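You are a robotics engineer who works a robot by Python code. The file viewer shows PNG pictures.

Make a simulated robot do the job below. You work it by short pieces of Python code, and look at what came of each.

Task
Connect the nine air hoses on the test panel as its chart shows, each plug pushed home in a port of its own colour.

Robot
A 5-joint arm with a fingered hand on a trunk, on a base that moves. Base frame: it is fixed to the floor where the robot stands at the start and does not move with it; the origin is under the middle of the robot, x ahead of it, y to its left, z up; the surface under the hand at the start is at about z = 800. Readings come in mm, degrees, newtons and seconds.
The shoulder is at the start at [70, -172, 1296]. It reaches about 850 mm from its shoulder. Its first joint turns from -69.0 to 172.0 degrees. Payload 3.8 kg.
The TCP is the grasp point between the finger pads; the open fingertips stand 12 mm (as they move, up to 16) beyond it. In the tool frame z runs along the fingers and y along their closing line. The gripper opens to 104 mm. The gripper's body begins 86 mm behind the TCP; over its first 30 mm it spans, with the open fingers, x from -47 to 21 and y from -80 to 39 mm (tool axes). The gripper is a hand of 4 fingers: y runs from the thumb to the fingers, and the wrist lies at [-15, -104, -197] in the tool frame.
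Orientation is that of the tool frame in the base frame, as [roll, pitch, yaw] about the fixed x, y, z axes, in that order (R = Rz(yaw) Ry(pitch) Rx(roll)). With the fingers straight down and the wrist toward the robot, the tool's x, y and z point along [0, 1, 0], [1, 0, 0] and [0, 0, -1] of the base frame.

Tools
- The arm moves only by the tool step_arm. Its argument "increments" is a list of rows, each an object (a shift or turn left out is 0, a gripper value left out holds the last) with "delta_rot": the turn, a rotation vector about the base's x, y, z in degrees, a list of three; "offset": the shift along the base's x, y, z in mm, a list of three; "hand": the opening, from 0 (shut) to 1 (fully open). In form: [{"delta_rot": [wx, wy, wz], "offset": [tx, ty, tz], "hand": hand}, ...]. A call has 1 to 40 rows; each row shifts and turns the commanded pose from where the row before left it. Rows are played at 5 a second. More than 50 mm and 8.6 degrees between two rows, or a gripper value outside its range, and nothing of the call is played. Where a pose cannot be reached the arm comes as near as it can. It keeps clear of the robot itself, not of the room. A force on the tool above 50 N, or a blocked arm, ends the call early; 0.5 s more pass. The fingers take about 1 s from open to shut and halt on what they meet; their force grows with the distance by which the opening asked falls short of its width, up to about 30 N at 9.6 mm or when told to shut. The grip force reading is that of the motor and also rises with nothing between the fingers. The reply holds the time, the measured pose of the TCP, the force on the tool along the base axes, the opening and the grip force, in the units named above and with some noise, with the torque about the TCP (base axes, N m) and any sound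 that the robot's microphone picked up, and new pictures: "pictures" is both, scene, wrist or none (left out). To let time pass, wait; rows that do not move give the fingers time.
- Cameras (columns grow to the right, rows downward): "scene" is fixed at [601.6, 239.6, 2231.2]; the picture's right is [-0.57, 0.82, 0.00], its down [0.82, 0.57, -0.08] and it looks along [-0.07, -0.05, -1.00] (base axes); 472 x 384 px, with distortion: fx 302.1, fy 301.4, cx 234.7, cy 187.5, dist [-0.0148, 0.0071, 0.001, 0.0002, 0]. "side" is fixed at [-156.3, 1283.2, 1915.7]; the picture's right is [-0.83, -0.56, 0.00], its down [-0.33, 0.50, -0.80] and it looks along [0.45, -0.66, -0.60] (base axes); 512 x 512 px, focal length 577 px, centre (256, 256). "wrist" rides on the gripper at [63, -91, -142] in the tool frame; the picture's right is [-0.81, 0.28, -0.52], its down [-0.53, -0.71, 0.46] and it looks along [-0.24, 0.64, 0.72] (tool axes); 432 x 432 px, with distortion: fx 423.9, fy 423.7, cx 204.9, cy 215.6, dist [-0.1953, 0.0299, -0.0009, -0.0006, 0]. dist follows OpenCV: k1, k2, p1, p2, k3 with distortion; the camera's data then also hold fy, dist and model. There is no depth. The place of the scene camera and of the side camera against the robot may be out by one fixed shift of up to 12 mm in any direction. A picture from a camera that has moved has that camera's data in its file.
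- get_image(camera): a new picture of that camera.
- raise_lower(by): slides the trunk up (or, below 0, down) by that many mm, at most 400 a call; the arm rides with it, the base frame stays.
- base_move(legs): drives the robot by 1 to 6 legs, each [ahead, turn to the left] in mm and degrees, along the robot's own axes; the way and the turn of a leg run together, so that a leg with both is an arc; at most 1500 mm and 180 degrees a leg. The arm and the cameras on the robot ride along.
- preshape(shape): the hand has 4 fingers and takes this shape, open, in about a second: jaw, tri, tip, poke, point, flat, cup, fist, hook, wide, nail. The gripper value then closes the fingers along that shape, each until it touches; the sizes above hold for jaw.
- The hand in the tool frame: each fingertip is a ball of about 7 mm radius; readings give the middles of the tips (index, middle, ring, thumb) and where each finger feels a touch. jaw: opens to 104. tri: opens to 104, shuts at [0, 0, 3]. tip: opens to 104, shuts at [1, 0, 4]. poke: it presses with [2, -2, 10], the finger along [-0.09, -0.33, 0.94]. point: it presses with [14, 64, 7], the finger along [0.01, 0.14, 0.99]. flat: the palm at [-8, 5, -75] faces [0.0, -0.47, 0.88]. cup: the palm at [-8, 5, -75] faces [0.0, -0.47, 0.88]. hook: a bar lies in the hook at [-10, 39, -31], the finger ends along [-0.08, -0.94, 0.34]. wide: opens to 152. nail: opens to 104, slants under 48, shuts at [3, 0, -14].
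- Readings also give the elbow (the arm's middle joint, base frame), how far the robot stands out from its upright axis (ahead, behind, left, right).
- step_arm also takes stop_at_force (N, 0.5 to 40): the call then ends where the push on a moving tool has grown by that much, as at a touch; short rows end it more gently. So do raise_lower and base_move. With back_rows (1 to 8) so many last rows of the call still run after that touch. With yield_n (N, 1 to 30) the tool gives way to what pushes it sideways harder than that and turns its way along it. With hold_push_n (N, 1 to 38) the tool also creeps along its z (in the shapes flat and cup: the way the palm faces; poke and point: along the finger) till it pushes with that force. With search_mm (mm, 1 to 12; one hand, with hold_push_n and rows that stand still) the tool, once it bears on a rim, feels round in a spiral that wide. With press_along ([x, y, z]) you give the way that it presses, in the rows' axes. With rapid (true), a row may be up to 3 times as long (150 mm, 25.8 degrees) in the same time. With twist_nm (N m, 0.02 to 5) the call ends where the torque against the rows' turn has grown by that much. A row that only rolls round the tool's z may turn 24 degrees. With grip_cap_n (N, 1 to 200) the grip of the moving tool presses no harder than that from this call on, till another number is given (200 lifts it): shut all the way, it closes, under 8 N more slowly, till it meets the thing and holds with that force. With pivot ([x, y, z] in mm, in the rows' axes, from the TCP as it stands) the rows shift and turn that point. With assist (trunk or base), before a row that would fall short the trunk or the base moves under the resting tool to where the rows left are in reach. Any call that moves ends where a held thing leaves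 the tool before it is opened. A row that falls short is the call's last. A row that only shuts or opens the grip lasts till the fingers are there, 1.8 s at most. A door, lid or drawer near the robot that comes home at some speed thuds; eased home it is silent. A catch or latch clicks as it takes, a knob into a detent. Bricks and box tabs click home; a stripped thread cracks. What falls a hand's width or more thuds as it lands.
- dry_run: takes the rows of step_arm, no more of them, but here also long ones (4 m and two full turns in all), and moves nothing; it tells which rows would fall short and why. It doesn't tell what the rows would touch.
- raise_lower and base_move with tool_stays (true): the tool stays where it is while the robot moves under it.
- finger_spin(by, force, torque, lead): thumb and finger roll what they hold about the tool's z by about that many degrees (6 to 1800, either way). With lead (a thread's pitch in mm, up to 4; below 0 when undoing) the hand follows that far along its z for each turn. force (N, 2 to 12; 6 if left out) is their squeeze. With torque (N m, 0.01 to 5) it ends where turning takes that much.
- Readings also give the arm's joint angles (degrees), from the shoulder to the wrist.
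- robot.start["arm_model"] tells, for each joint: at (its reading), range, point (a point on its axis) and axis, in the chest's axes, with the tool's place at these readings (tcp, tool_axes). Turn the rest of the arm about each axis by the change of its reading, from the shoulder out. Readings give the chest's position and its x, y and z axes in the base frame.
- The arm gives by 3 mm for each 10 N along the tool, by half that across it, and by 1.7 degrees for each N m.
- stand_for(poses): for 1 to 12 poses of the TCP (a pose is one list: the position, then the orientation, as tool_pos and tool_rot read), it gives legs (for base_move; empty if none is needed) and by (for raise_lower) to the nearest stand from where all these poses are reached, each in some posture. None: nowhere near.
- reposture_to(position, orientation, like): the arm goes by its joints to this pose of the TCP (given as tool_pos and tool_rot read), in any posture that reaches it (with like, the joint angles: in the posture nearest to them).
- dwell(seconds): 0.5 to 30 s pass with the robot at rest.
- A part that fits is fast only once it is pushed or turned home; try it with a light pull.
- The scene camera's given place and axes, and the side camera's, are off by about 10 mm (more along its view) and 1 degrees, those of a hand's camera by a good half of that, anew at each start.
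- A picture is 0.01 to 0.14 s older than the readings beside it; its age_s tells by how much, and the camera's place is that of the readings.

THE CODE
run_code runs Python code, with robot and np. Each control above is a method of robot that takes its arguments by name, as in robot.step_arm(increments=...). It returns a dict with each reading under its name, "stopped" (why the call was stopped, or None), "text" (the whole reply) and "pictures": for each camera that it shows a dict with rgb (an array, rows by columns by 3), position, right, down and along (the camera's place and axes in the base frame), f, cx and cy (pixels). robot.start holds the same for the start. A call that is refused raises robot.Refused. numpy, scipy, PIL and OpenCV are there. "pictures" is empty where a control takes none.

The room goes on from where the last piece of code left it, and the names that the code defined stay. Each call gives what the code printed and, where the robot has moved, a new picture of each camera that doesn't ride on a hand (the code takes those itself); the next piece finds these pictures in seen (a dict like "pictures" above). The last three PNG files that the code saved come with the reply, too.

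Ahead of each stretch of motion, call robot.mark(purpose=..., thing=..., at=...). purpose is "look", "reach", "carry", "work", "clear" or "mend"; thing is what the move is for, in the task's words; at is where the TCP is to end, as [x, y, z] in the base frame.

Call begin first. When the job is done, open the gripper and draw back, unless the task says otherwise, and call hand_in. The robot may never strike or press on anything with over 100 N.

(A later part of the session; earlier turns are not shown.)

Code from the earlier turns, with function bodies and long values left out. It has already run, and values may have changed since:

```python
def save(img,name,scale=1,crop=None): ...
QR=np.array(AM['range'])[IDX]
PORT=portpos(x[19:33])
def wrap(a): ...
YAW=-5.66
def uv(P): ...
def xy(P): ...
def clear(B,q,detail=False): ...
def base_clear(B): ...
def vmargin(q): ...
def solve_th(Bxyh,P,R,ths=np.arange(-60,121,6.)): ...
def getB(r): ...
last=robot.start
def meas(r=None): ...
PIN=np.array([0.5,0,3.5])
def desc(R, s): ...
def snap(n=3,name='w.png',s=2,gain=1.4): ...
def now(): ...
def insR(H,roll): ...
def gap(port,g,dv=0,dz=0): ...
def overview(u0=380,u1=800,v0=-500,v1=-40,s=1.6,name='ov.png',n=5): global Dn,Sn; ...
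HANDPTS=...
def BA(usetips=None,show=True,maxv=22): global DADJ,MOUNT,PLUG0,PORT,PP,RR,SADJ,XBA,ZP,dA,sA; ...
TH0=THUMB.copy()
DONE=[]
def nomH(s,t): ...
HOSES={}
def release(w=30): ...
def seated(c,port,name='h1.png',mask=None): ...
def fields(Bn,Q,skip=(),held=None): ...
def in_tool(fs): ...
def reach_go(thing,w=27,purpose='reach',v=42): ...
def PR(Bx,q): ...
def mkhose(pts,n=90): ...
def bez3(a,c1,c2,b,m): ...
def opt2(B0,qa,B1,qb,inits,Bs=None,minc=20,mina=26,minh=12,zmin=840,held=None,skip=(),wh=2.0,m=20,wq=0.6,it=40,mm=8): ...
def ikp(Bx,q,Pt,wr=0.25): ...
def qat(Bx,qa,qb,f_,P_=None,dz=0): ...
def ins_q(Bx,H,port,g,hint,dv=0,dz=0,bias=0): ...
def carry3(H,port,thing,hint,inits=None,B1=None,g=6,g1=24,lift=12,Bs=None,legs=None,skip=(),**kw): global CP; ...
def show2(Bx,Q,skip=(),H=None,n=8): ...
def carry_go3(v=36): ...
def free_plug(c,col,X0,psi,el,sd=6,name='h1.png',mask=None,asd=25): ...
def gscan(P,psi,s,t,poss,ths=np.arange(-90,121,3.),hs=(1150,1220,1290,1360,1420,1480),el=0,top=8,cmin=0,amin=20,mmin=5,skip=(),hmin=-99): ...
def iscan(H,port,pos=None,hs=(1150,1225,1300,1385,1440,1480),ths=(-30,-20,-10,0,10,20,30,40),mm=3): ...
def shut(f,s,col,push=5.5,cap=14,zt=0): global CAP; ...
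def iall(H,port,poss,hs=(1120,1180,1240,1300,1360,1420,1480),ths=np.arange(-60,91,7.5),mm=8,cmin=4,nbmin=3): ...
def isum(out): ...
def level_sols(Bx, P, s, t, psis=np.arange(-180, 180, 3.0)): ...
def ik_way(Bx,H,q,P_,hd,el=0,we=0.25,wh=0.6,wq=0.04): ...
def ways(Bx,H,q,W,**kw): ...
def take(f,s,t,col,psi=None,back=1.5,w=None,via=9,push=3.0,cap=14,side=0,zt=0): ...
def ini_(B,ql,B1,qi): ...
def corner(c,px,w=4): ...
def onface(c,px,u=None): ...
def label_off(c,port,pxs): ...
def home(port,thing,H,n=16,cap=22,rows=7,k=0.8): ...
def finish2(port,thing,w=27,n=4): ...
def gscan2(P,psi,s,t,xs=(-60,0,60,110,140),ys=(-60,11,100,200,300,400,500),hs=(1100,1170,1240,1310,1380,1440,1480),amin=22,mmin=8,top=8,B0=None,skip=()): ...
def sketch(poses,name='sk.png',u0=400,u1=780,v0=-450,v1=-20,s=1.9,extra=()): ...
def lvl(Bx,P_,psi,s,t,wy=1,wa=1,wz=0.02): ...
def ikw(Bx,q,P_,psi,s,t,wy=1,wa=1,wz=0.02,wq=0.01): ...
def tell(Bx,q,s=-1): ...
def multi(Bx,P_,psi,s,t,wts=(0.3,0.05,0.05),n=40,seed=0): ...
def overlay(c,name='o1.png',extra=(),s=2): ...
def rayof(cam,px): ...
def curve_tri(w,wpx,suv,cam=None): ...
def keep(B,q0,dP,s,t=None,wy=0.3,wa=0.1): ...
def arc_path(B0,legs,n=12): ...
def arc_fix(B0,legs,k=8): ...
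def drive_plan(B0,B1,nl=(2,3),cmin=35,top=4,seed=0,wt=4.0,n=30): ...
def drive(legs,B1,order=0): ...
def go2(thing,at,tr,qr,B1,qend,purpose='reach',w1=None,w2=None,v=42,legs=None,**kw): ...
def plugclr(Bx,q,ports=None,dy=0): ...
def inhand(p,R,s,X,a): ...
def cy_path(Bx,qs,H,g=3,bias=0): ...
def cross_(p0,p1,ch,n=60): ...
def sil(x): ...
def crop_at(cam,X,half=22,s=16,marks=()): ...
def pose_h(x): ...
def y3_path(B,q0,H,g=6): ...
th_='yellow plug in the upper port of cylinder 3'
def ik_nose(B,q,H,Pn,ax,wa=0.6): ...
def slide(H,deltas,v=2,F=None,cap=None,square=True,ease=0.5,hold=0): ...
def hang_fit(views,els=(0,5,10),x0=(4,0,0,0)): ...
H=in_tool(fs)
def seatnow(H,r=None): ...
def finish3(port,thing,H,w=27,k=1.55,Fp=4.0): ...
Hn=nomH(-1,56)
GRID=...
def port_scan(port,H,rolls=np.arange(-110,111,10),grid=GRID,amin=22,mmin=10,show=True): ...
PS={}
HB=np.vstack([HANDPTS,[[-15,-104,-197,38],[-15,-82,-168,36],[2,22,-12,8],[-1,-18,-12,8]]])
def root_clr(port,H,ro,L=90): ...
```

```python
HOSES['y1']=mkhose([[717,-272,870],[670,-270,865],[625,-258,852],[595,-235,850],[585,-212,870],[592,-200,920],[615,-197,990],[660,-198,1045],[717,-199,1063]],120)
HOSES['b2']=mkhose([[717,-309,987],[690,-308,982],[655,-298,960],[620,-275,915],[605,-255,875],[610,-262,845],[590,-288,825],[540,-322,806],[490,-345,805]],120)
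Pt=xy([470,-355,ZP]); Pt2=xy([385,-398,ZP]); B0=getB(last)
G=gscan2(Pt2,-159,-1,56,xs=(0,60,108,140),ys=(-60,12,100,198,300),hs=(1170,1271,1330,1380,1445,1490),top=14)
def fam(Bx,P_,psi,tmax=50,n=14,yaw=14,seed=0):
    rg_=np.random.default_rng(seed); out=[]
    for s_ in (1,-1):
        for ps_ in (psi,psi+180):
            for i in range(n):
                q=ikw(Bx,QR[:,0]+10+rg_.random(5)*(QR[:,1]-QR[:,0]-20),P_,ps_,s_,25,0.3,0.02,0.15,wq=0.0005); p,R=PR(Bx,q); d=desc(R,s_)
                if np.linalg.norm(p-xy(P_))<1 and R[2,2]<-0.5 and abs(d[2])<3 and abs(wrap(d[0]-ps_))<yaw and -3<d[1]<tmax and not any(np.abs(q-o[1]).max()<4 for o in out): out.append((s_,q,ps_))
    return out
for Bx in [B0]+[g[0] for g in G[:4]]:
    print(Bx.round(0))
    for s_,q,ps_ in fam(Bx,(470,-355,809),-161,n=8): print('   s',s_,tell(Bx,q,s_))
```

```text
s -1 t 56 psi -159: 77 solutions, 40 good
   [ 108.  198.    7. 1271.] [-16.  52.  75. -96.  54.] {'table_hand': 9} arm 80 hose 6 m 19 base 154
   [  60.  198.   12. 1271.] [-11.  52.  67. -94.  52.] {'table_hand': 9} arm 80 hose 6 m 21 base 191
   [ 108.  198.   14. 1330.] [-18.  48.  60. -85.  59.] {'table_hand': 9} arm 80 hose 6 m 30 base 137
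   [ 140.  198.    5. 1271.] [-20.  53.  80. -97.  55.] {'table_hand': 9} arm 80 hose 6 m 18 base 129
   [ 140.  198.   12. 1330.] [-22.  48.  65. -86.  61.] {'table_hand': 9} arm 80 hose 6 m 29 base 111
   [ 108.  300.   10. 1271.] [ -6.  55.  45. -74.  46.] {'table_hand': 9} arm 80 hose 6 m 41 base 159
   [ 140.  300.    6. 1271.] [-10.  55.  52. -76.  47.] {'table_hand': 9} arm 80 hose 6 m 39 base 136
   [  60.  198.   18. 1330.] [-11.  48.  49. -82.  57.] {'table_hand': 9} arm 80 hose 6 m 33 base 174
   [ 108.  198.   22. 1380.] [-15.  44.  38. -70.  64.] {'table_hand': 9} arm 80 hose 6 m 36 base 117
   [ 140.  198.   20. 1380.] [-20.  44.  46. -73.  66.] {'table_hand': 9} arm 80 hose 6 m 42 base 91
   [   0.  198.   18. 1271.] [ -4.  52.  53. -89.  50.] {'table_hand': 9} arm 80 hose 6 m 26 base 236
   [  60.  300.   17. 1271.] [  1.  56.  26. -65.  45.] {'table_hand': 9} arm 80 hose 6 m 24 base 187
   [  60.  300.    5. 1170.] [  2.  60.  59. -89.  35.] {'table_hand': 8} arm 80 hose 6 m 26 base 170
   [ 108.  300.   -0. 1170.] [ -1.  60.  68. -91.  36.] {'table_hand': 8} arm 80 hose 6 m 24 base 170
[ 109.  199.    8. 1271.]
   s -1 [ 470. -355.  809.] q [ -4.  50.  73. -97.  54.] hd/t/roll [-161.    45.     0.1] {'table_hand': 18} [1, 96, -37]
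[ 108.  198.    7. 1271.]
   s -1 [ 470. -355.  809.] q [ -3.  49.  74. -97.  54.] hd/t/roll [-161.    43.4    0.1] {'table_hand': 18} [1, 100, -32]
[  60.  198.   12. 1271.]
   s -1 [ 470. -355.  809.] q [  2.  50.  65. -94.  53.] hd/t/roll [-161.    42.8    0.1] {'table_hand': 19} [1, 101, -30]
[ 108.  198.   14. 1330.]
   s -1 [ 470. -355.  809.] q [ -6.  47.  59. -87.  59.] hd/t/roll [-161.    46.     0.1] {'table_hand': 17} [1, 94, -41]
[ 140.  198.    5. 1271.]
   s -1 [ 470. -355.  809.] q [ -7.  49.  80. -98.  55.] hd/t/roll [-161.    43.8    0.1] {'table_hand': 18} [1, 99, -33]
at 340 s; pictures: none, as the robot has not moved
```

```python
import time, inspect
print(DONE)
B,q,pin,R,bias=now()
print(B,q,uv(pin))
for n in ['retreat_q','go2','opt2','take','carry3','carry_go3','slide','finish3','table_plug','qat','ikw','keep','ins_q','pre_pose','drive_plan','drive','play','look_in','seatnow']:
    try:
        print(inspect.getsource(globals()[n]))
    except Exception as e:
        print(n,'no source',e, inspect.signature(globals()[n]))
```

```text
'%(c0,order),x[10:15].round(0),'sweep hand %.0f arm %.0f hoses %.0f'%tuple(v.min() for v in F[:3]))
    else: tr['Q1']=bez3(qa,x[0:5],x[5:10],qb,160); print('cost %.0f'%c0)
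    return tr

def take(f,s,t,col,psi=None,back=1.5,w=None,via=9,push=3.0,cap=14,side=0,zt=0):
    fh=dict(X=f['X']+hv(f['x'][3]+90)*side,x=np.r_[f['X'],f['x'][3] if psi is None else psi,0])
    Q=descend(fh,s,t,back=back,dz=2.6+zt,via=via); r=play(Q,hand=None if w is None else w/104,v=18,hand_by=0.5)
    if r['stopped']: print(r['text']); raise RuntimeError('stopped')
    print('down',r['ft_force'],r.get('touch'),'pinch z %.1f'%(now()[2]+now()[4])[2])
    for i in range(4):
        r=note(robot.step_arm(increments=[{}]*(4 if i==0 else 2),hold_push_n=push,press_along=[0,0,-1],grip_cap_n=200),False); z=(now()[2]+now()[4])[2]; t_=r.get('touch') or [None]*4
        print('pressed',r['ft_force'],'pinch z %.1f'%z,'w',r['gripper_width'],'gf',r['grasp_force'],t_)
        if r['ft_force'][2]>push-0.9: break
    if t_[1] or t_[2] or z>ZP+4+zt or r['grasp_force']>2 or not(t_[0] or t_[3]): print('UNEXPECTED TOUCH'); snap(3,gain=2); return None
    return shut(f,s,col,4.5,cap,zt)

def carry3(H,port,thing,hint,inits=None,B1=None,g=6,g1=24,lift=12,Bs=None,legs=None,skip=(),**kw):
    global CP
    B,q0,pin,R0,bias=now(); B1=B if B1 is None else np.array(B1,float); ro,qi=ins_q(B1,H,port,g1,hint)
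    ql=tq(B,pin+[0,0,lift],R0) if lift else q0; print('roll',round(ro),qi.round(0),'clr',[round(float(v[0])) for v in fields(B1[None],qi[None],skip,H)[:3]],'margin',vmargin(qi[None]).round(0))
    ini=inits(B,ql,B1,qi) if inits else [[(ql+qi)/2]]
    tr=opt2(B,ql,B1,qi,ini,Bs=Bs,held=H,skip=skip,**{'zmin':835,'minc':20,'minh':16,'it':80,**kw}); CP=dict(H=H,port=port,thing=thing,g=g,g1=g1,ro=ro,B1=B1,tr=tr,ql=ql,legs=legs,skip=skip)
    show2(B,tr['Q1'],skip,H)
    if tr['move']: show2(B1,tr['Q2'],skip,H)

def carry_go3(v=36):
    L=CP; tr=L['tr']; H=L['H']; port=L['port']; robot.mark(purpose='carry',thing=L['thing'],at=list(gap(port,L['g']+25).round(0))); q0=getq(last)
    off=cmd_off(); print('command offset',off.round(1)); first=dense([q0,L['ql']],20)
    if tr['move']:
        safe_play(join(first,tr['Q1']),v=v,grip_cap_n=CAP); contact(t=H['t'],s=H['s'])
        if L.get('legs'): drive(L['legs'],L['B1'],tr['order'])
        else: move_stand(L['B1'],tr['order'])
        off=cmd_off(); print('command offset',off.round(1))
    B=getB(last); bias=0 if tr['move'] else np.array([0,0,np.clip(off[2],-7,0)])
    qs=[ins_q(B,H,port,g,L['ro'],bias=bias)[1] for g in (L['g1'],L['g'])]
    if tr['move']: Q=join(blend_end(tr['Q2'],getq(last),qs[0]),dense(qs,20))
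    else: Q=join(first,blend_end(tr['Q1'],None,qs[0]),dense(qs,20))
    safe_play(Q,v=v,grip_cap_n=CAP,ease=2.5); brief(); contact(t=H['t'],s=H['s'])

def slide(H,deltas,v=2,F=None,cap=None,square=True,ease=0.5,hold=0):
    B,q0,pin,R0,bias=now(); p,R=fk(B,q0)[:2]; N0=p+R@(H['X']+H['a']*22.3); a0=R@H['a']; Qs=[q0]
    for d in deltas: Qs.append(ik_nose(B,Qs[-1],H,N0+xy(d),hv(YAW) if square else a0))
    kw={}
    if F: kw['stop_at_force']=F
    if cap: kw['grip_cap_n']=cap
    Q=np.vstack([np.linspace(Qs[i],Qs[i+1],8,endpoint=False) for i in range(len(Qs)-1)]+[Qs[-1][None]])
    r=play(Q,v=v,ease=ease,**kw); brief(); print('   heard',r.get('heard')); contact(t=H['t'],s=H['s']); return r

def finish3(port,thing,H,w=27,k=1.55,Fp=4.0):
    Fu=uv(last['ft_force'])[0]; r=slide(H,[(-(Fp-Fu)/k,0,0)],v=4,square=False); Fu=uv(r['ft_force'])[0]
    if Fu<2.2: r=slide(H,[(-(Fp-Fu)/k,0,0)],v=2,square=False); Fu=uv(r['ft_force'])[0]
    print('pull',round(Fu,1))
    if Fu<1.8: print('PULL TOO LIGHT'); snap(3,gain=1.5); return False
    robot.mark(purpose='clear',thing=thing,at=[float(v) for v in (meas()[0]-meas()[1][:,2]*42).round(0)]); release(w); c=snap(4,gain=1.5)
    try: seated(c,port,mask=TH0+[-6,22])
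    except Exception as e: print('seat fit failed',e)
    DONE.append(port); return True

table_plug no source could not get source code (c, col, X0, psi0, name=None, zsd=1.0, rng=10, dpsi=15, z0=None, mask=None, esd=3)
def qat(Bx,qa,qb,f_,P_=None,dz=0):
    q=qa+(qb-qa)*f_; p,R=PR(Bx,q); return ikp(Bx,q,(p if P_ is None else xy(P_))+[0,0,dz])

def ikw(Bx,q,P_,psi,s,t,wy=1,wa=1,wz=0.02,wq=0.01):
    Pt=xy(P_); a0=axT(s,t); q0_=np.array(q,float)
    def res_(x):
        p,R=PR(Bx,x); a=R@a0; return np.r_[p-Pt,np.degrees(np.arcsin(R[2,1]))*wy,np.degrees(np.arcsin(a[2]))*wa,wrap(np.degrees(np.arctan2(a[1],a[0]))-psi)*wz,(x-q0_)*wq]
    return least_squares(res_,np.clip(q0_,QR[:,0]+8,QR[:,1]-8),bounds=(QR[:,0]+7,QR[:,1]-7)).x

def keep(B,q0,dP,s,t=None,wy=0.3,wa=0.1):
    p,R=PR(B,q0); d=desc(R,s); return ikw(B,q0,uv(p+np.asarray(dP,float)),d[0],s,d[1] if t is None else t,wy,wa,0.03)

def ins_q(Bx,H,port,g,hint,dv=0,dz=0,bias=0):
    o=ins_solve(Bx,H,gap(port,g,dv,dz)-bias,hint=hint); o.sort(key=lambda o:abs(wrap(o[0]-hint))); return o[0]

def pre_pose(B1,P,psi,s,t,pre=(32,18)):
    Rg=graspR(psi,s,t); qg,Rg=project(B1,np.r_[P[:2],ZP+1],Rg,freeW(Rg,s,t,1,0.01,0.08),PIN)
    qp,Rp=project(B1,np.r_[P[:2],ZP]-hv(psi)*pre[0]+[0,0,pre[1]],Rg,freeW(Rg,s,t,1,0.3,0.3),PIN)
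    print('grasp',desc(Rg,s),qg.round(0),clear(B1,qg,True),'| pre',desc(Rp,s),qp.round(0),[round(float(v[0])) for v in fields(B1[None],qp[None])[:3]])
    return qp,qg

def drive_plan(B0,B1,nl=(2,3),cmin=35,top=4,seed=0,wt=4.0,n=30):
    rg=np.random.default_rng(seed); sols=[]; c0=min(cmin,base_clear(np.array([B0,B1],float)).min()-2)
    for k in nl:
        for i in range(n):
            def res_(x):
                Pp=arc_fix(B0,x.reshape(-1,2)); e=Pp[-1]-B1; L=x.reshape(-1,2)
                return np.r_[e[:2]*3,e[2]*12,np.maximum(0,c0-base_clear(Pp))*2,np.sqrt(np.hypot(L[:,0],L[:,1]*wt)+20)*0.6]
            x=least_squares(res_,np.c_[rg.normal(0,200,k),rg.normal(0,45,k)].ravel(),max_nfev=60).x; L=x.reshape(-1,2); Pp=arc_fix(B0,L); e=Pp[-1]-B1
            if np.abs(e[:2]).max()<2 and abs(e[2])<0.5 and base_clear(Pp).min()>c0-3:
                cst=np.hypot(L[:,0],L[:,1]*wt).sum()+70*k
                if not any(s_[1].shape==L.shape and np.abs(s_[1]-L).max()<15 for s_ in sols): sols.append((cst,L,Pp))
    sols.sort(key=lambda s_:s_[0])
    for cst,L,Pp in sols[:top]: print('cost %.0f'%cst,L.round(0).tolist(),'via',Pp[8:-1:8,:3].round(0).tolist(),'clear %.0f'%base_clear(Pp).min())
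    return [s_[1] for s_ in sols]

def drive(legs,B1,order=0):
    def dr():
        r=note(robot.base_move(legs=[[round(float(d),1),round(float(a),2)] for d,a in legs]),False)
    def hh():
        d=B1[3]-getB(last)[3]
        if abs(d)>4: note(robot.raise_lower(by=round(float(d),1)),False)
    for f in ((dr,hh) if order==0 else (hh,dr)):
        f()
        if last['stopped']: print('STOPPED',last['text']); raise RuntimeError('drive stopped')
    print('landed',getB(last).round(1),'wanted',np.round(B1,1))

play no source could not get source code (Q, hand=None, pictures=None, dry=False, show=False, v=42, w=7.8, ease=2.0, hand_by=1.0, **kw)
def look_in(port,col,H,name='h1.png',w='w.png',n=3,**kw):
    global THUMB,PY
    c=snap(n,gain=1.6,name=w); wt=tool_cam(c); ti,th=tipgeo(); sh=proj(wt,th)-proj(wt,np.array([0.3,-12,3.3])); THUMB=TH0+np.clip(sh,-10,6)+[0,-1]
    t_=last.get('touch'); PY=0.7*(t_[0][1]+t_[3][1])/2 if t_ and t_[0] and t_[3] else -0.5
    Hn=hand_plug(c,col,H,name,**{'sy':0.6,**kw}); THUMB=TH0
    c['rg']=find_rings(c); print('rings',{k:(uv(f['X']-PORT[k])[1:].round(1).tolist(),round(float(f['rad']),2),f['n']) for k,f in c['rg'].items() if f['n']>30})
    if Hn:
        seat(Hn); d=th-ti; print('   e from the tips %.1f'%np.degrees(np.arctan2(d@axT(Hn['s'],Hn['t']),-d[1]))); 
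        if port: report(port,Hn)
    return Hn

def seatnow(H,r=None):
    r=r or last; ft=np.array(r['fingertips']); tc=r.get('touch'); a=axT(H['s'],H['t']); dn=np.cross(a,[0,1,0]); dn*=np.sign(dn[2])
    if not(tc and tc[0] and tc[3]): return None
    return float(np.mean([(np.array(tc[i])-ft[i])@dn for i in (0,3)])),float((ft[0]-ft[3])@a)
at 340 s; pictures: none, as the robot has not moved
```

```python
print(DONE)
print(B,q,uv(pin))
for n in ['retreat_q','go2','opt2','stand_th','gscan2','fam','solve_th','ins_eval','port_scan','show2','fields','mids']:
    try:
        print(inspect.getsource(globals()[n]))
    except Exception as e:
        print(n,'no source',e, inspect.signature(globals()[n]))
```

```text
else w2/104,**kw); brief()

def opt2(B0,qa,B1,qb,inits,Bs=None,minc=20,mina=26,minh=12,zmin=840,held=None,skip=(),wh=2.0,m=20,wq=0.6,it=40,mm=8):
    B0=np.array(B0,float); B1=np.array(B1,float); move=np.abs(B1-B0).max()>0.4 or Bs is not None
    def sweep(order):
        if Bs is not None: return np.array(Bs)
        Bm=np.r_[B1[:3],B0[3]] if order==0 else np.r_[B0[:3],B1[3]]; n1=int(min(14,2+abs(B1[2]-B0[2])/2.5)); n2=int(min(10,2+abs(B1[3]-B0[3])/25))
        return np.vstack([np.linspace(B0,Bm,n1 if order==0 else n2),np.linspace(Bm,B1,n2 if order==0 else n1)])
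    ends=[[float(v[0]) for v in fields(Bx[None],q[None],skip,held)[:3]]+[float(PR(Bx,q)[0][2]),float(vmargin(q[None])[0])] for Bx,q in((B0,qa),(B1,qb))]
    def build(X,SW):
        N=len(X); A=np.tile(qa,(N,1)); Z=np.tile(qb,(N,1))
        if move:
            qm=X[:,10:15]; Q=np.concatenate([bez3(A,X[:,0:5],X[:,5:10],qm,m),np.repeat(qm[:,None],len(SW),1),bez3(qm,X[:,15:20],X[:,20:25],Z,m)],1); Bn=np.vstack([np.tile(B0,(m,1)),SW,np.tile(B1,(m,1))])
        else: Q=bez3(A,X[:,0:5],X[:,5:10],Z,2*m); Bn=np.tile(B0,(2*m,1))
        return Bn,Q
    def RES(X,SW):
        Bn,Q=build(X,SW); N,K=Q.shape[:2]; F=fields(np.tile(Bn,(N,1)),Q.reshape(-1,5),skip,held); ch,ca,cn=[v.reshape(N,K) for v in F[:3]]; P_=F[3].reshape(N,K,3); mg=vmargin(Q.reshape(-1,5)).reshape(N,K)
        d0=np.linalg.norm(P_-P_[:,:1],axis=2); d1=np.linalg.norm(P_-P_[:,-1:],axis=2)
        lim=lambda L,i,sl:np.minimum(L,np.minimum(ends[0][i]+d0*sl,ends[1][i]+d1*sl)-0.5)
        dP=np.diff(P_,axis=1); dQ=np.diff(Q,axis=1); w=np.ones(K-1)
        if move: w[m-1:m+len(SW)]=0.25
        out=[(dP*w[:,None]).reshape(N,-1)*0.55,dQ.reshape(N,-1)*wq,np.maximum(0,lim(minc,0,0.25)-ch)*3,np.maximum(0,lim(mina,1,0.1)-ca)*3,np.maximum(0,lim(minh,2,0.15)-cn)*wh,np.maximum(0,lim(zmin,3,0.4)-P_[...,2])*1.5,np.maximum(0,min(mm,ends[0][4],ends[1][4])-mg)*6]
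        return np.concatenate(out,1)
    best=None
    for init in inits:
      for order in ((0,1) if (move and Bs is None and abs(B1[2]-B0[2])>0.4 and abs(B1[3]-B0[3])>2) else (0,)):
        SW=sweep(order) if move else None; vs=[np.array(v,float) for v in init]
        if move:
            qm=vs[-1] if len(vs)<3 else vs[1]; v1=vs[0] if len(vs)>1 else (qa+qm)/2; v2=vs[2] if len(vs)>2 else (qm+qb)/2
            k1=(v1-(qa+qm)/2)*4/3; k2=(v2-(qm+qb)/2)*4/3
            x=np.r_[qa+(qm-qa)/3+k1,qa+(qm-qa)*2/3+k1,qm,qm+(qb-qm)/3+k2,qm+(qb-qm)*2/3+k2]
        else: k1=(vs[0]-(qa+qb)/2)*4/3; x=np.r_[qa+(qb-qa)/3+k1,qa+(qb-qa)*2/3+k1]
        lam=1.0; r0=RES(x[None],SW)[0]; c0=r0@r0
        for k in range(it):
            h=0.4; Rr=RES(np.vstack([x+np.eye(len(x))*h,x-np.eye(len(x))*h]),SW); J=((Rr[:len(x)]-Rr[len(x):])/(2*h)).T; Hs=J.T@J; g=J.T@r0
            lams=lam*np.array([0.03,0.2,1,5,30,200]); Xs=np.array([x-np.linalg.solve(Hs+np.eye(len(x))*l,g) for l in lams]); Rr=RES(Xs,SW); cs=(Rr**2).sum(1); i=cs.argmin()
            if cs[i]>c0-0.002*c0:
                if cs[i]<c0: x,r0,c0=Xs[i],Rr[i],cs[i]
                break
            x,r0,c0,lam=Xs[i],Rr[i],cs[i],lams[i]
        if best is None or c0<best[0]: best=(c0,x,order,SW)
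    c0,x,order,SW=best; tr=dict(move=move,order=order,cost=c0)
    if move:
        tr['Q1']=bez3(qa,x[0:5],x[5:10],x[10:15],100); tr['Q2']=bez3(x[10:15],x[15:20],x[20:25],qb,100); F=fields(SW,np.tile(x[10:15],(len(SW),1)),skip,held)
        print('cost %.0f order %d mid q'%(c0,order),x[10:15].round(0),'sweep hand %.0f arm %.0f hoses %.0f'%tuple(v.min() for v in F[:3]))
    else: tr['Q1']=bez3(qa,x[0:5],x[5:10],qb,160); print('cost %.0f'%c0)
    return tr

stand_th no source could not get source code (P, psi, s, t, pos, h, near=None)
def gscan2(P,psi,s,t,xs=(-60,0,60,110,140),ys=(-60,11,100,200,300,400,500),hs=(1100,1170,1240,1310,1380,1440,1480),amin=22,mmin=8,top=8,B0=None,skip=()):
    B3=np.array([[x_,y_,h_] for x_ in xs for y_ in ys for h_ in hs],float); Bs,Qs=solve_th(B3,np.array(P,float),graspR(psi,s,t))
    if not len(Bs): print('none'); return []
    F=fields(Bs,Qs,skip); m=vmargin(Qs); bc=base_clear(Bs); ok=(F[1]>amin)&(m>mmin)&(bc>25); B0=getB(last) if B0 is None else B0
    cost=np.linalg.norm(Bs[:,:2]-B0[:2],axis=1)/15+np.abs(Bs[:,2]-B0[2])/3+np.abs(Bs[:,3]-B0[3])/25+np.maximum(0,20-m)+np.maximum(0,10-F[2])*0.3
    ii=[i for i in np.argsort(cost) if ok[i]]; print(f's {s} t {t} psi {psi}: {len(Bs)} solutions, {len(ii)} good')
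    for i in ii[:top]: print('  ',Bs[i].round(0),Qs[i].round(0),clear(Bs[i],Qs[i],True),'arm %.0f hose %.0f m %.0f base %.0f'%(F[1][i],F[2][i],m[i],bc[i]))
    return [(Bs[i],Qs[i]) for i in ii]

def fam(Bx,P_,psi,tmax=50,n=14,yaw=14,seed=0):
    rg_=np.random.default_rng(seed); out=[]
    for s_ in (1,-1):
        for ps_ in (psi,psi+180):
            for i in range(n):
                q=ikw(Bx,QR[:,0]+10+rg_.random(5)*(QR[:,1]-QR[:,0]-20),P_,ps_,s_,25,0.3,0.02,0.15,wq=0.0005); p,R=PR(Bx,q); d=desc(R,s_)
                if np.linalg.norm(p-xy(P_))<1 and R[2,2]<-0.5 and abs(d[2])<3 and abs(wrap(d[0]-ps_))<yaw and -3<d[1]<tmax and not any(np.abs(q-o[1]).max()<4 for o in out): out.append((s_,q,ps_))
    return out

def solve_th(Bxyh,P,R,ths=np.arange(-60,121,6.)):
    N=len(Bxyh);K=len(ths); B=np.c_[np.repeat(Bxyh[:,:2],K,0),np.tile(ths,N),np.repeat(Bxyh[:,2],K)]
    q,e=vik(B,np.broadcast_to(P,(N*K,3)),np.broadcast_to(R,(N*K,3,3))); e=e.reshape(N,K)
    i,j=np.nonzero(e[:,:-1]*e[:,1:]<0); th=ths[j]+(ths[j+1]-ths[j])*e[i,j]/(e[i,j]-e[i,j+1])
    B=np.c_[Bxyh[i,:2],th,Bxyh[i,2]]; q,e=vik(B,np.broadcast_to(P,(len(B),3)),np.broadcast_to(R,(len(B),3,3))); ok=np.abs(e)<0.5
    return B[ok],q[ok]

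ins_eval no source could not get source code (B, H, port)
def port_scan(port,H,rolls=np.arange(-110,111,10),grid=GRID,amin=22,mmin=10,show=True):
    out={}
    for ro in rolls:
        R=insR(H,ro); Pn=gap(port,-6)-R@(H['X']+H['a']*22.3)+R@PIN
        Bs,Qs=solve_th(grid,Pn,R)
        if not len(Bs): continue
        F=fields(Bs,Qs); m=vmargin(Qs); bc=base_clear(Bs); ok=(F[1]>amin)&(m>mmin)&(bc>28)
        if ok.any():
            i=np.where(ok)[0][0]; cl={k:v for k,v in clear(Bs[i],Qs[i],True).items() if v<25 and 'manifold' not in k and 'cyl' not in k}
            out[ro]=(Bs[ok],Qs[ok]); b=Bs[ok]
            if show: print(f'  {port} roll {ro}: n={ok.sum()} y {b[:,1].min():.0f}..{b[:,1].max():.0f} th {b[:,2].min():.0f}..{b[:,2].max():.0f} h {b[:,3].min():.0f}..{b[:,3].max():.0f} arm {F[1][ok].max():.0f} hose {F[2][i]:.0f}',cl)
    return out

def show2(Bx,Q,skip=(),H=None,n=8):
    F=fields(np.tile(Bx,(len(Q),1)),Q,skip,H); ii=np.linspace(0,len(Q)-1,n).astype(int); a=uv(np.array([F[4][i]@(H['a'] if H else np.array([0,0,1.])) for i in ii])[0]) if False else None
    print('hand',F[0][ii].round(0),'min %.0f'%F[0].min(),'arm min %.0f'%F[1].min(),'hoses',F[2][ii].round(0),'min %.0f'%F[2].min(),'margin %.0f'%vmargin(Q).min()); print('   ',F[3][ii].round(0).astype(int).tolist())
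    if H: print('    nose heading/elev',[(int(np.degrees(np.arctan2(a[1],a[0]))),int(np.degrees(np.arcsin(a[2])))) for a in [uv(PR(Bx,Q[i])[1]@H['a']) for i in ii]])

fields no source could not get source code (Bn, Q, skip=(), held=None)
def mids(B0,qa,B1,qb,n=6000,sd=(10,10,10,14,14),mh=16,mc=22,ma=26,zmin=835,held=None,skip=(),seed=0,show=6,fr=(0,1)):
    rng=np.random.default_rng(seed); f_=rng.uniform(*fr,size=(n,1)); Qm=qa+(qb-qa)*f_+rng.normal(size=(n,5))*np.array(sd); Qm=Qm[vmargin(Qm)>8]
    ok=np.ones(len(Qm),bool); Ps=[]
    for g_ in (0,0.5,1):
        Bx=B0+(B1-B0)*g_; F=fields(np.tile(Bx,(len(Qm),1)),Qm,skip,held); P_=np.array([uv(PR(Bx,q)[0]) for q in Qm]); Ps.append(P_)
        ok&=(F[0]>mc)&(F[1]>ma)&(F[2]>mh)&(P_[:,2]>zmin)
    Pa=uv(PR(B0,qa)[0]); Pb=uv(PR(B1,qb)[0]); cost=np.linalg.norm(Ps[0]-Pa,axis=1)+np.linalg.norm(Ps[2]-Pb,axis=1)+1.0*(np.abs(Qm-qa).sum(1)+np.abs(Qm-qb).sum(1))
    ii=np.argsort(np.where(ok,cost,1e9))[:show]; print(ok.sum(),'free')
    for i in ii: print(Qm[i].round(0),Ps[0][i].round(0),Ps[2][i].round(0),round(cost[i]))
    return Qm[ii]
at 340 s; pictures: none, as the robot has not moved
```

```python
sc=robot.get_image(camera='scene'); sd=robot.get_image(camera='side')
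print(sc.keys())
```

```text
dict_keys(['stopped', 'text', 'taken', 'pictures'])
at 340 s; pictures: none, as the robot has not moved
```

```python
print(DONE); print(B,q,uv(pin))
overview(220,800,-500,400,1.2)
pc=sd['pictures']['side']; save(pc['rgb'],'sd.png',2)
save(sc['pictures']['scene']['rgb'],'sc.png',2)
```

```text
['Db', '3b', 'Dy', '4b', '3y']
[ 108.7   198.8     8.34 1270.9 ] [  2.4  60.6 111.8 -83.9 141.9] [ 727.47 -197.23 1063.87]
at 340 s; pictures: sd.png, sc.png
```

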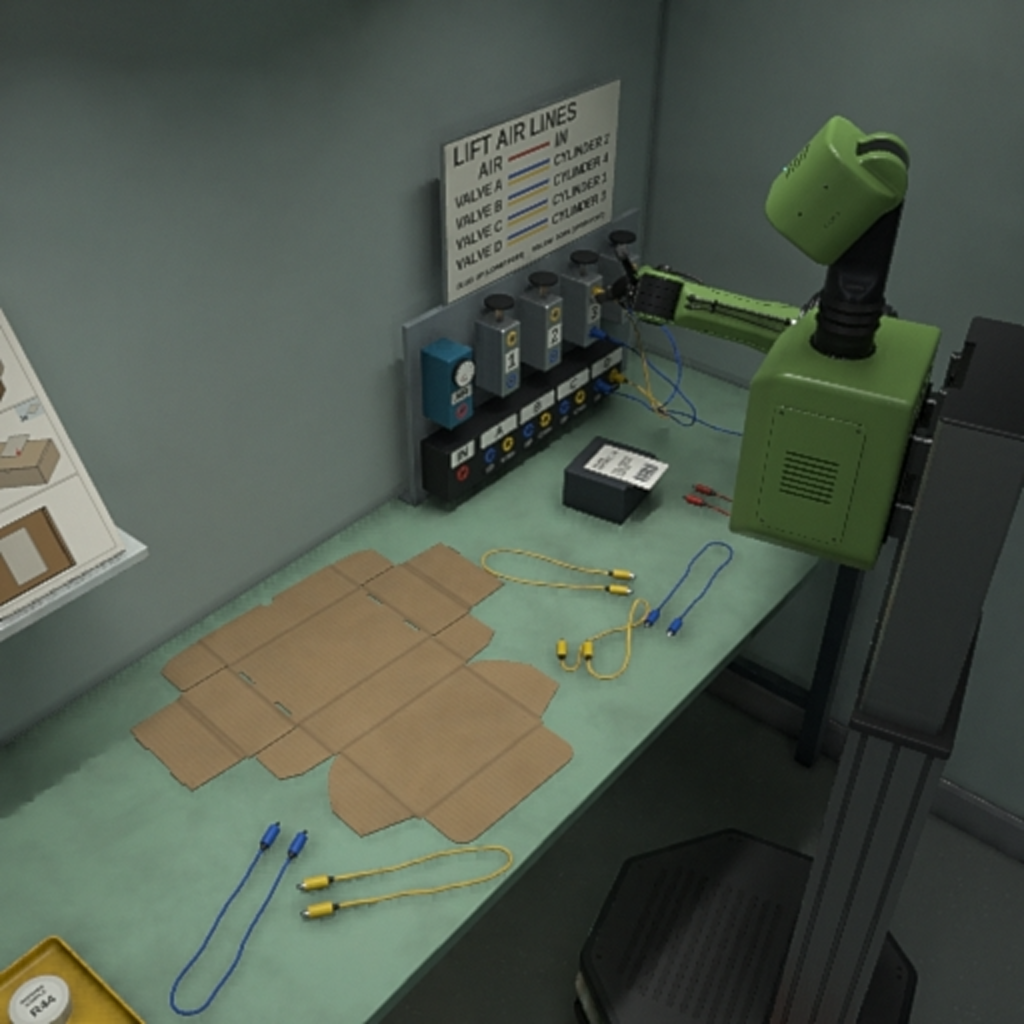

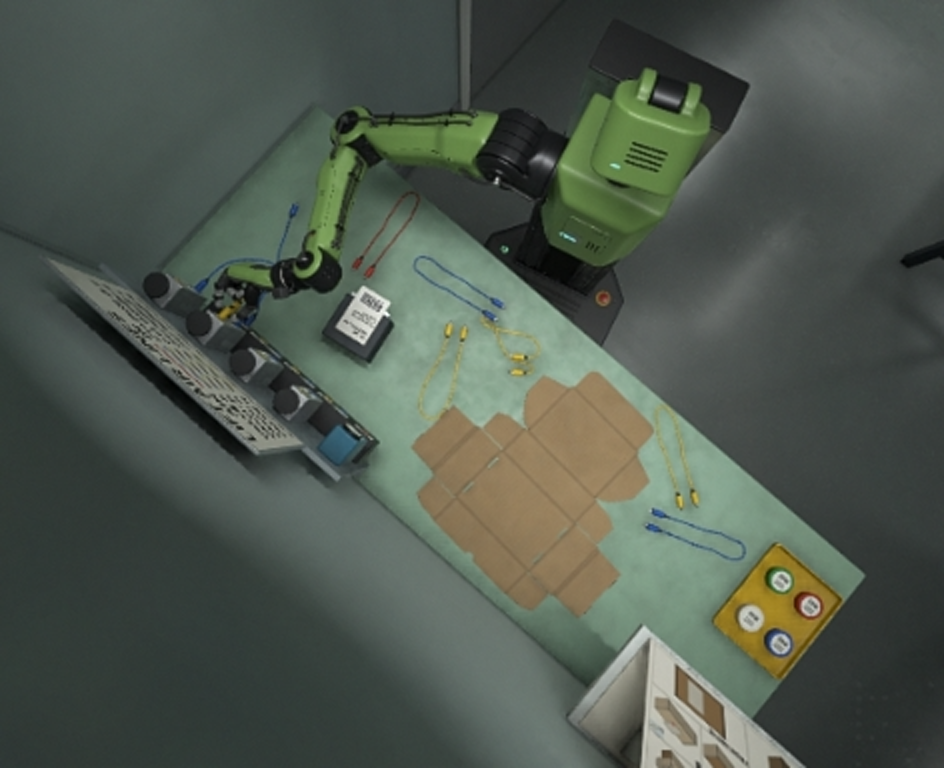

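View /workdir/runs/start0/ov.png

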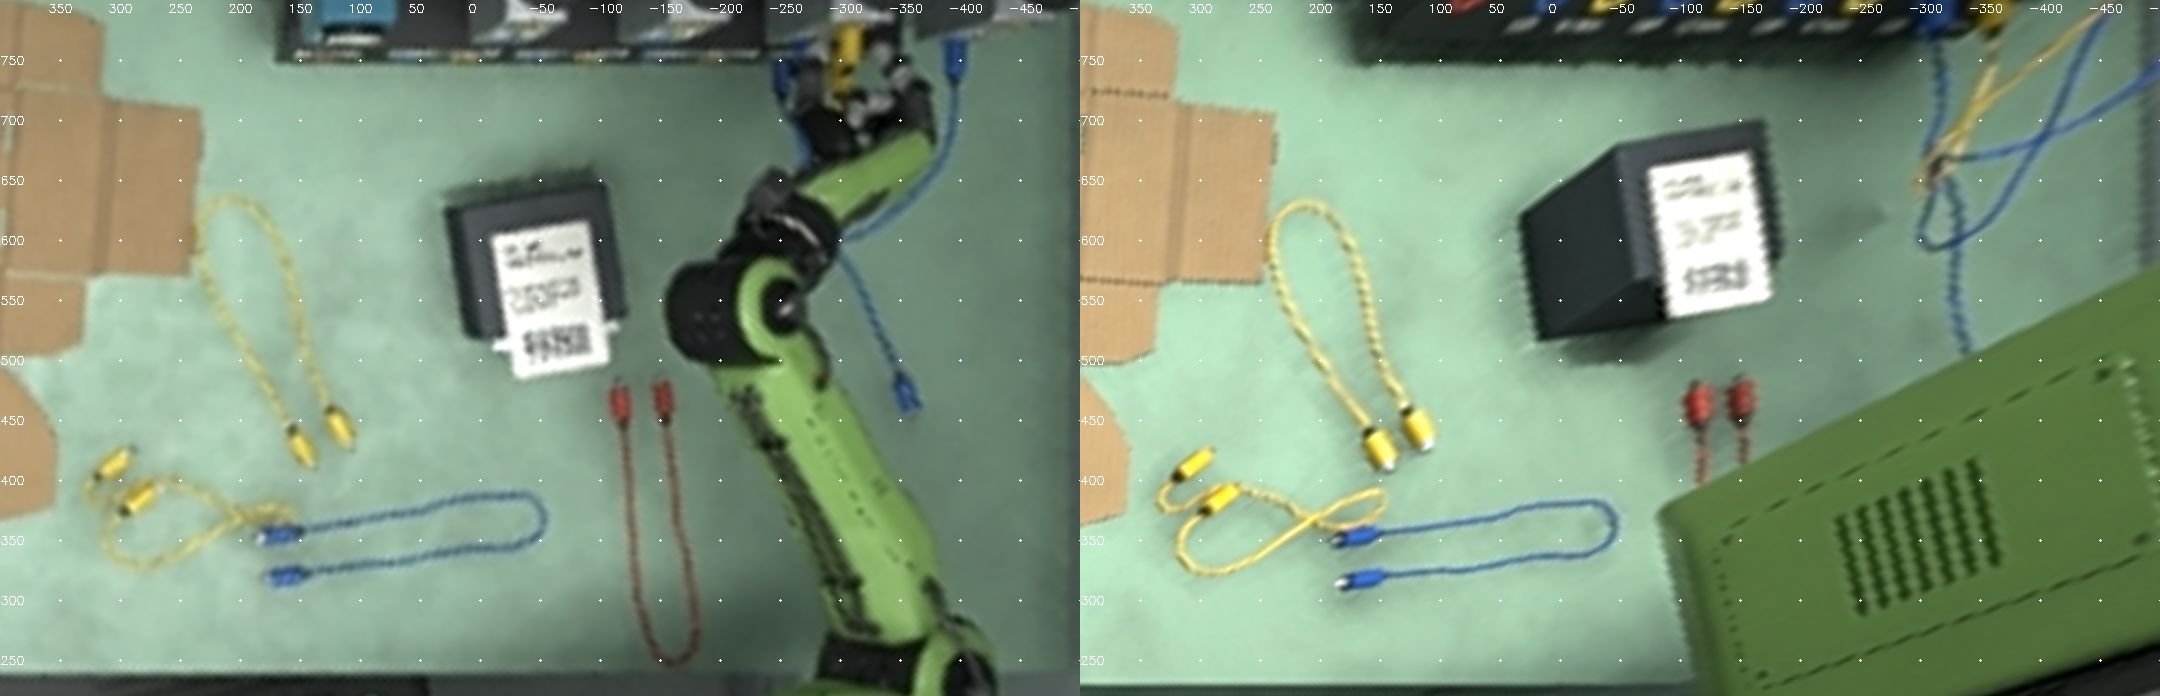

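```python
def avg(cam,n=6):
    ps=[robot.get_image(camera=cam)['pictures'][cam] for i in range(n)]; p=dict(ps[0]); p['rgb']=np.mean([x['rgb'].astype(float) for x in ps],0); return p
S=avg('side'); C=avg('scene')
save(np.clip(S['rgb']*1.6,0,255).astype(np.uint8),'sd.png',8,(270,130,390,240))
save(np.clip(C['rgb']*1.6,0,255).astype(np.uint8),'sc.png',8,(70,80,190,190))
print({k:[uv(p).round(0).tolist() for p in v[::12]] for k,v in HOSES.items()})
```

```text
{'3b': [[717.0, -199.0, 987.0], [673.0, -197.0, 986.0], [628.0, -195.0, 982.0], [586.0, -195.0, 969.0], [547.0, -196.0, 947.0], [522.0, -203.0, 910.0], [545.0, -215.0, 876.0], [587.0, -225.0, 868.0], [632.0, -227.0, 868.0], [676.0, -225.0, 869.0]], 'b2': [[717.0, -309.0, 987.0], [681.0, -306.0, 978.0], [652.0, -297.0, 957.0], [631.0, -284.0, 931.0], [612.0, -266.0, 902.0], [606.0, -255.0, 869.0], [607.0, -269.0, 837.0], [582.0, -295.0, 821.0], [553.0, -315.0, 809.0], [522.0, -331.0, 803.0]], 'y1': [[717.0, -272.0, 870.0], [675.0, -270.0, 866.0], [635.0, -262.0, 855.0], [599.0, -239.0, 849.0], [585.0, -210.0, 874.0], [591.0, -200.0, 915.0], [602.0, -198.0, 957.0], [618.0, -197.0, 996.0], [643.0, -197.0, 1031.0], [678.0, -199.0, 1055.0]]}
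at 340 s; pictures: sd.png, sc.png
```

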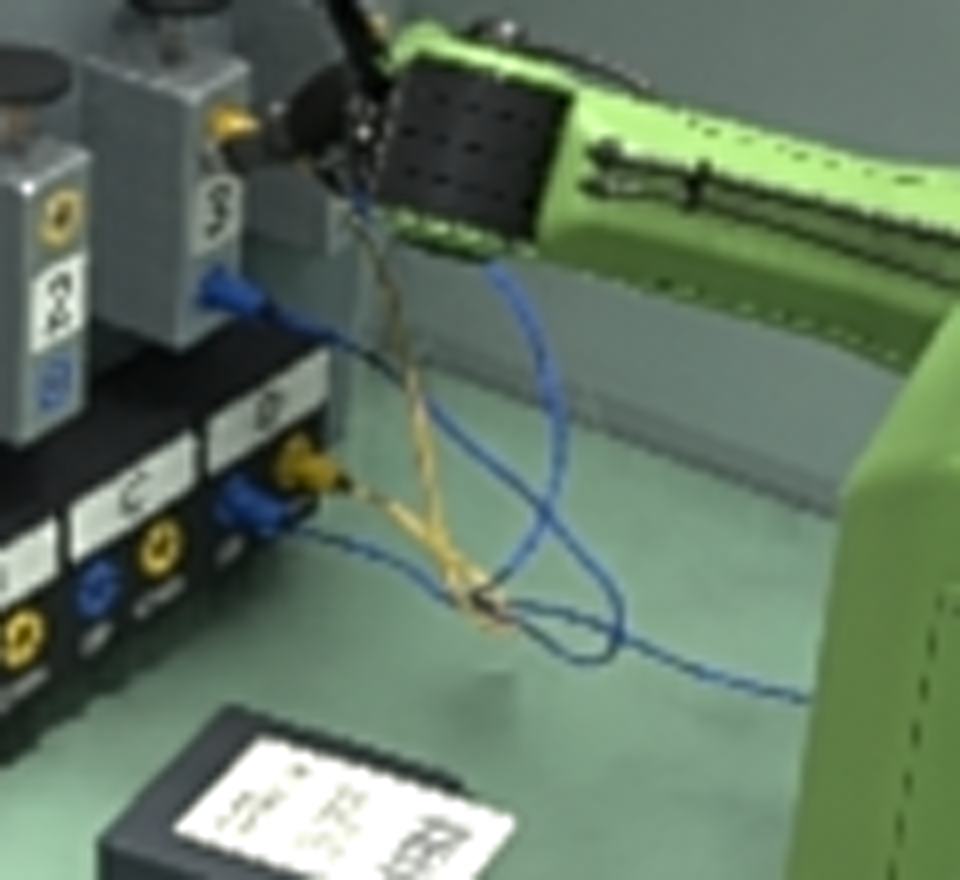

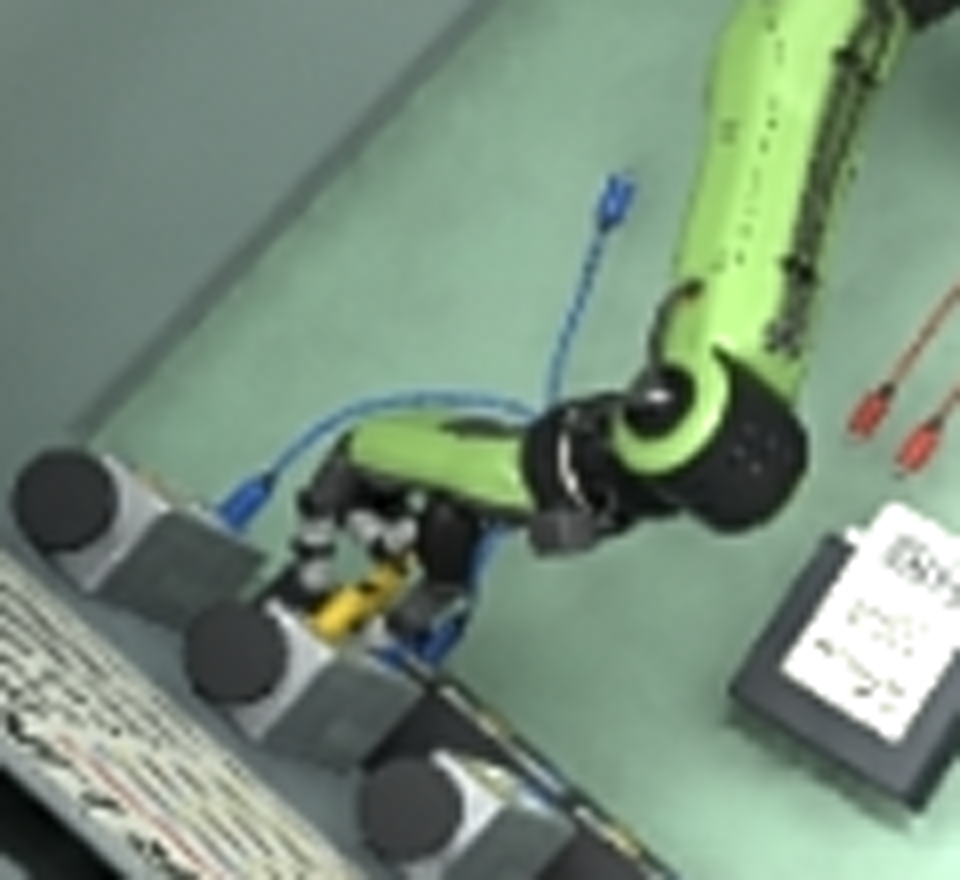

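```python
B0=getB(last)
P1=xy([470,-355,ZP])
for t in (15,25,32,38):
    o=gscan2(P1,-161,-1,t,xs=(60,108,140),ys=(100,198,300),hs=(1170,1220,1271,1330,1380,1440),top=5)
print(QR)
for ro in (-10,-20):
    Bs,Qs=PS['Bb'][ro]; i=np.argsort(np.linalg.norm((Bs-B0)/[15,15,3,25],axis=1))[:4]
    for j in i: print(ro,Bs[j].round(0),Qs[j].round(0))
```

```text
s -1 t 15 psi -161: 60 solutions, 47 good
   [ 108.  198.  -11. 1271.] [  7.  39.  85. -83.  53.] {'table_hand': 21} arm 151 hose 9 m 32 base 173
   [ 108.  198.   -7. 1330.] [  2.  39.  76. -73.  60.] {'table_hand': 21} arm 151 hose 9 m 42 base 185
   [ 108.  198.    7. 1440.] [ -2.  39.  47. -49.  73.] {'table_hand': 21} arm 151 hose 9 m 45 base 156
   [ 108.  198.   -2. 1380.] [ -1.  40.  65. -64.  65.] {'table_hand': 21} arm 151 hose 9 m 51 base 177
   [  60.  198.   -7. 1271.] [ 11.  39.  78. -82.  54.] {'table_hand': 21} arm 151 hose 9 m 33 base 232
s -1 t 25 psi -161: 48 solutions, 42 good
   [ 108.  198.   -4. 1271.] [  3.  43.  83. -89.  55.] {'table_hand': 19} arm 133 hose 2 m 26 base 183
   [ 108.  198.    0. 1330.] [ -1.  43.  72. -79.  61.] {'table_hand': 19} arm 133 hose 2 m 36 base 172
   [ 108.  198.    5. 1380.] [ -3.  42.  61. -69.  66.] {'table_hand': 19} arm 133 hose 2 m 46 base 159
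   [  60.  198.    0. 1271.] [  7.  44.  75. -87.  55.] {'table_hand': 19} arm 133 hose 2 m 28 base 220
   [  60.  198.    5. 1330.] [  4.  43.  64. -77.  60.] {'table_hand': 19} arm 133 hose 2 m 38 base 209
s -1 t 32 psi -161: 45 solutions, 39 good
   [ 108.  198.    0. 1271.] [  0.  46.  80. -92.  55.] {'table_hand': 17} arm 120 hose -5 m 23 base 172
   [ 108.  198.    5. 1330.] [ -3.  45.  69. -82.  61.] {'table_hand': 17} arm 120 hose -5 m 33 base 160
   [  60.  198.    5. 1271.] [  5.  46.  71. -90.  55.] {'table_hand': 17} arm 120 hose -5 m 25 base 209
   [ 108.  198.   10. 1380.] [ -4.  43.  56. -72.  66.] {'table_hand': 17} arm 120 hose -5 m 43 base 147
   [ 140.  198.   -2. 1271.] [ -3.  46.  85. -93.  55.] {'table_hand': 17} arm 120 hose -5 m 22 base 147
s -1 t 38 psi -161: 43 solutions, 34 good
   [ 108.  198.    4. 1271.] [ -2.  48.  77. -94.  55.] {'table_hand': 15} arm 108 hose -16 m 21 base 163
   [ 108.  198.    9. 1330.] [ -4.  46.  65. -84.  60.] {'table_hand': 15} arm 108 hose -16 m 31 base 150
   [  60.  198.    9. 1271.] [  3.  48.  68. -92.  54.] {'table_hand': 15} arm 108 hose -16 m 23 base 199
   [ 140.  198.    1. 1271.] [ -5.  48.  82. -95.  56.] {'table_hand': 15} arm 108 hose -16 m 20 base 138
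   [ 140.  198.    6. 1330.] [ -8.  46.  71. -86.  61.] {'table_hand': 15} arm 108 hose -16 m 29 base 125
[[ -66.  170.]
 [ -23.  147.]
 [   2.  144.]
 [-115.  115.]
 [-172.  172.]]
-10 [ 125.  200.   25. 1310.] [-36.  67.  89.   7. -14.]
-10 [  80.  200.   30. 1310.] [-34.  68.  81.  11. -11.]
-10 [ 125.  300.   24. 1310.] [-36.  69.  71.  26. -12.]
-10 [ 125.  200.   32. 1380.] [-33.  56.  75.  16. -21.]
-20 [ 125.  300.   24. 1310.] [-39.  73.  78.  14. -16.]
-20 [ 125.  200.   32. 1380.] [-36.  57.  81.   4. -26.]
-20 [  80.  300.   29. 1310.] [-38.  72.  68.  19. -13.]
-20 [  80.  200.   37. 1380.] [-34.  59.  72.   8. -22.]
at 340 s; pictures: none, as the robot has not moved
```

```python
def famq(Bx,P_,t,q0=[-4,50,73,-97,54],s=-1,psi=-161):
    q=ikw(Bx,np.array(q0,float),P_,psi,s,t,1,1,0.002); p,R=PR(Bx,q); d=desc(R,s); F=fields(Bx[None],q[None]); return q,d,[round(float(v[0])) for v in F[:3]],np.linalg.norm(p-xy(P_))
for Bx in (B0,np.array([108.7,198.8,0,1271]),np.array([108.7,198.8,8.3,1340]),np.array([108.7,198.8,-8,1271])):
    print('stand',Bx)
    for t in (15,25,32,45): q,d,c,e=famq(Bx,[470,-355,ZP],t); print('  t',t,q.round(0),d,c,round(e,1))
    for P_ in ([470,-400],[440,-380],[440,-410],[410,-380],[410,-410],[385,-398]):
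        q,d,c,e=famq(Bx,P_+[ZP],56); print('  ',P_,q.round(0),d,c,round(e,1),'from wrap %.0f dir %.0f'%(np.hypot(P_[0]-607,P_[1]+269),np.degrees(np.arctan2(P_[1]+269,P_[0]-607))+YAW))
```

```text
stand [ 108.7   198.8     8.34 1270.9 ]
  t 15 [ 41.  48.   9. -97. 104.] [121.1  19.    7.4] [-4, 88, -8] 1.6
  t 25 [ 41.  49.   9. -95.  90.] [132.7  27.    2.4] [-2, 90, -3] 0.6
  t 32 [ 38.  49.  13. -95.  80.] [141.4  32.    0. ] [-1, 88, 0] 0.0
  t 45 [ -6.  50.  75. -96.  54.] [-158.   45.   -0.] [-1, 92, -36] 0.0
   [470, -400] [-20.  56.  80. -77.  44.] [-133.5   51.2   -3.6] [-2, 102, 4] 0.8 from wrap 190 dir -142
   [440, -380] [-15.  53.  79. -91.  48.] [-147.7   52.3   -2.7] [-2, 91, -13] 0.7 from wrap 201 dir -152
   [440, -410] [-19.  55.  77. -83.  48.] [-142.9   53.1   -2.1] [-2, 94, 6] 0.5 from wrap 219 dir -145
   [410, -380] [-10.  51.  72. -99.  52.] [-162.8   54.6   -1. ] [-1, 88, -20] 0.3 from wrap 226 dir -156
   [410, -410] [-16.  54.  74. -90.  51.] [-153.5   55.2   -0.6] [-1, 86, 3] 0.2 from wrap 242 dir -150
   [385, -398] [   4.   50.   48. -101.   54.] [176.7  56.    0. ] [-1, 82, 11] 0.0 from wrap 257 dir -155
stand [ 108.7  198.8    0.  1271. ]
  t 15 [ 48.  43.   9. -98. 111.] [110.5  15.6   1.1] [-2, 102, -7] 0.3
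  t 25 [  33.   42.   35. -105.   87.] [138.9  25.1   0.1] [-1, 105, -1] 0.0
  t 32 [ -1.  46.  82. -91.  54.] [-158.7   32.    -0. ] [-1, 120, -5] 0.0
  t 45 [-24.  57.  97. -63.  36.] [-112.    41.    -3.7] [-2, 125, 4] 0.5
   [470, -400] [-22.  58.  89. -58.  28.] [-109.9   46.9   -7.2] [-3, 118, 33] 1.1 from wrap 190 dir -142
   [440, -380] [-23.  56.  93. -70.  34.] [-119.9   46.4   -7.4] [-2, 120, 22] 1.4 from wrap 201 dir -152
   [440, -410] [-21.  57.  88. -67.  34.] [-121.4   47.6   -6.5] [-2, 116, 37] 1.2 from wrap 219 dir -145
   [410, -380] [-20.  54.  93. -81.  40.] [-133.2   47.3   -6.5] [-2, 117, 32] 1.4 from wrap 226 dir -156
   [410, -410] [-21.  56.  88. -76.  40.] [-132.6   48.5   -5.6] [-2, 112, 42] 1.2 from wrap 242 dir -150
   [385, -398] [-17.  53.  87. -87.  44.] [-145.1   49.2   -5. ] [-2, 109, 49] 1.2 from wrap 257 dir -155
stand [ 108.7  198.8    8.3 1340. ]
  t 15 [-47.  67.  77. -15.  74.] [-104.    15.     0.1] [-1, 142, 1] 0.0
  t 25 [-41.  62.  83. -35.  67.] [-111.5   25.     0. ] [-1, 145, 4] 0.0
  t 32 [-30.  55.  83. -54.  60.] [-124.   32.    0.] [-1, 135, 7] 0.0
  t 45 [ -5.  46.  66. -80.  52.] [-152.7   40.    -4.3] [-2, 111, -14] 0.8
   [470, -400] [-11.  49.  65. -65.  38.] [-133.4   45.3   -8.2] [-2, 124, 20] 1.6 from wrap 190 dir -142
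   [440, -380] [ -5.  46.  60. -80.  47.] [-154.5   46.4   -7. ] [-2, 120, 2] 1.6 from wrap 201 dir -152
   [440, -410] [ -9.  48.  61. -71.  44.] [-145.4   46.9   -6.8] [-2, 118, 29] 1.5 from wrap 219 dir -145
   [410, -380] [ -1.  45.  54. -86.  53.] [-167.    48.7   -5.2] [-2, 111, 8] 1.4 from wrap 226 dir -156
   [410, -410] [ -7.  48.  57. -78.  49.] [-156.8   48.8   -5.2] [-2, 111, 29] 1.3 from wrap 242 dir -150
   [385, -398] [ -4.  46.  53. -85.  54.] [-168.    50.7   -3.7] [-2, 103, 24] 1.0 from wrap 257 dir -155
stand [ 108.7  198.8   -8.  1271. ]
  t 15 [  9.  40.  80. -92.  66.] [-177.   15.    0.] [-1, 153, 12] 0.0
  t 25 [ -0.  43.  89. -79.  41.] [-143.8   25.    -0. ] [-1, 138, 2] 0.0
  t 32 [ -8.  46.  94. -66.  28.] [-122.3   32.    -0. ] [-1, 136, 7] 0.0
  t 45 [-33.  63.  88.  -2.   7.] [-59.6  45.   -0. ] [-1, 110, -6] 0.0
   [470, -400] [-27.  60.  71.  21.  -9.] [-49.  56.  -0.] [-1, 77, 20] 0.0 from wrap 190 dir -142
   [440, -380] [-27.  58.  96. -40.  12.] [-87.3  46.2  -8.3] [-4, 121, 18] 1.1 from wrap 201 dir -152
   [440, -410] [-25.  59.  91. -38.  13.] [-90.2  47.1  -7.6] [-3, 118, 26] 1.0 from wrap 219 dir -145
   [410, -380] [-26.  57.  99. -54.  20.] [-101.7   44.8   -9.2] [-3, 126, 36] 1.2 from wrap 226 dir -156
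   [410, -410] [-24.  57.  94. -52.  21.] [-104.7   45.9   -8.3] [-3, 122, 41] 1.1 from wrap 242 dir -150
   [385, -398] [-25.  57.  98. -63.  27.] [-114.2   45.1   -8.7] [-3, 125, 54] 1.3 from wrap 257 dir -155
at 340 s; pictures: none, as the robot has not moved
```

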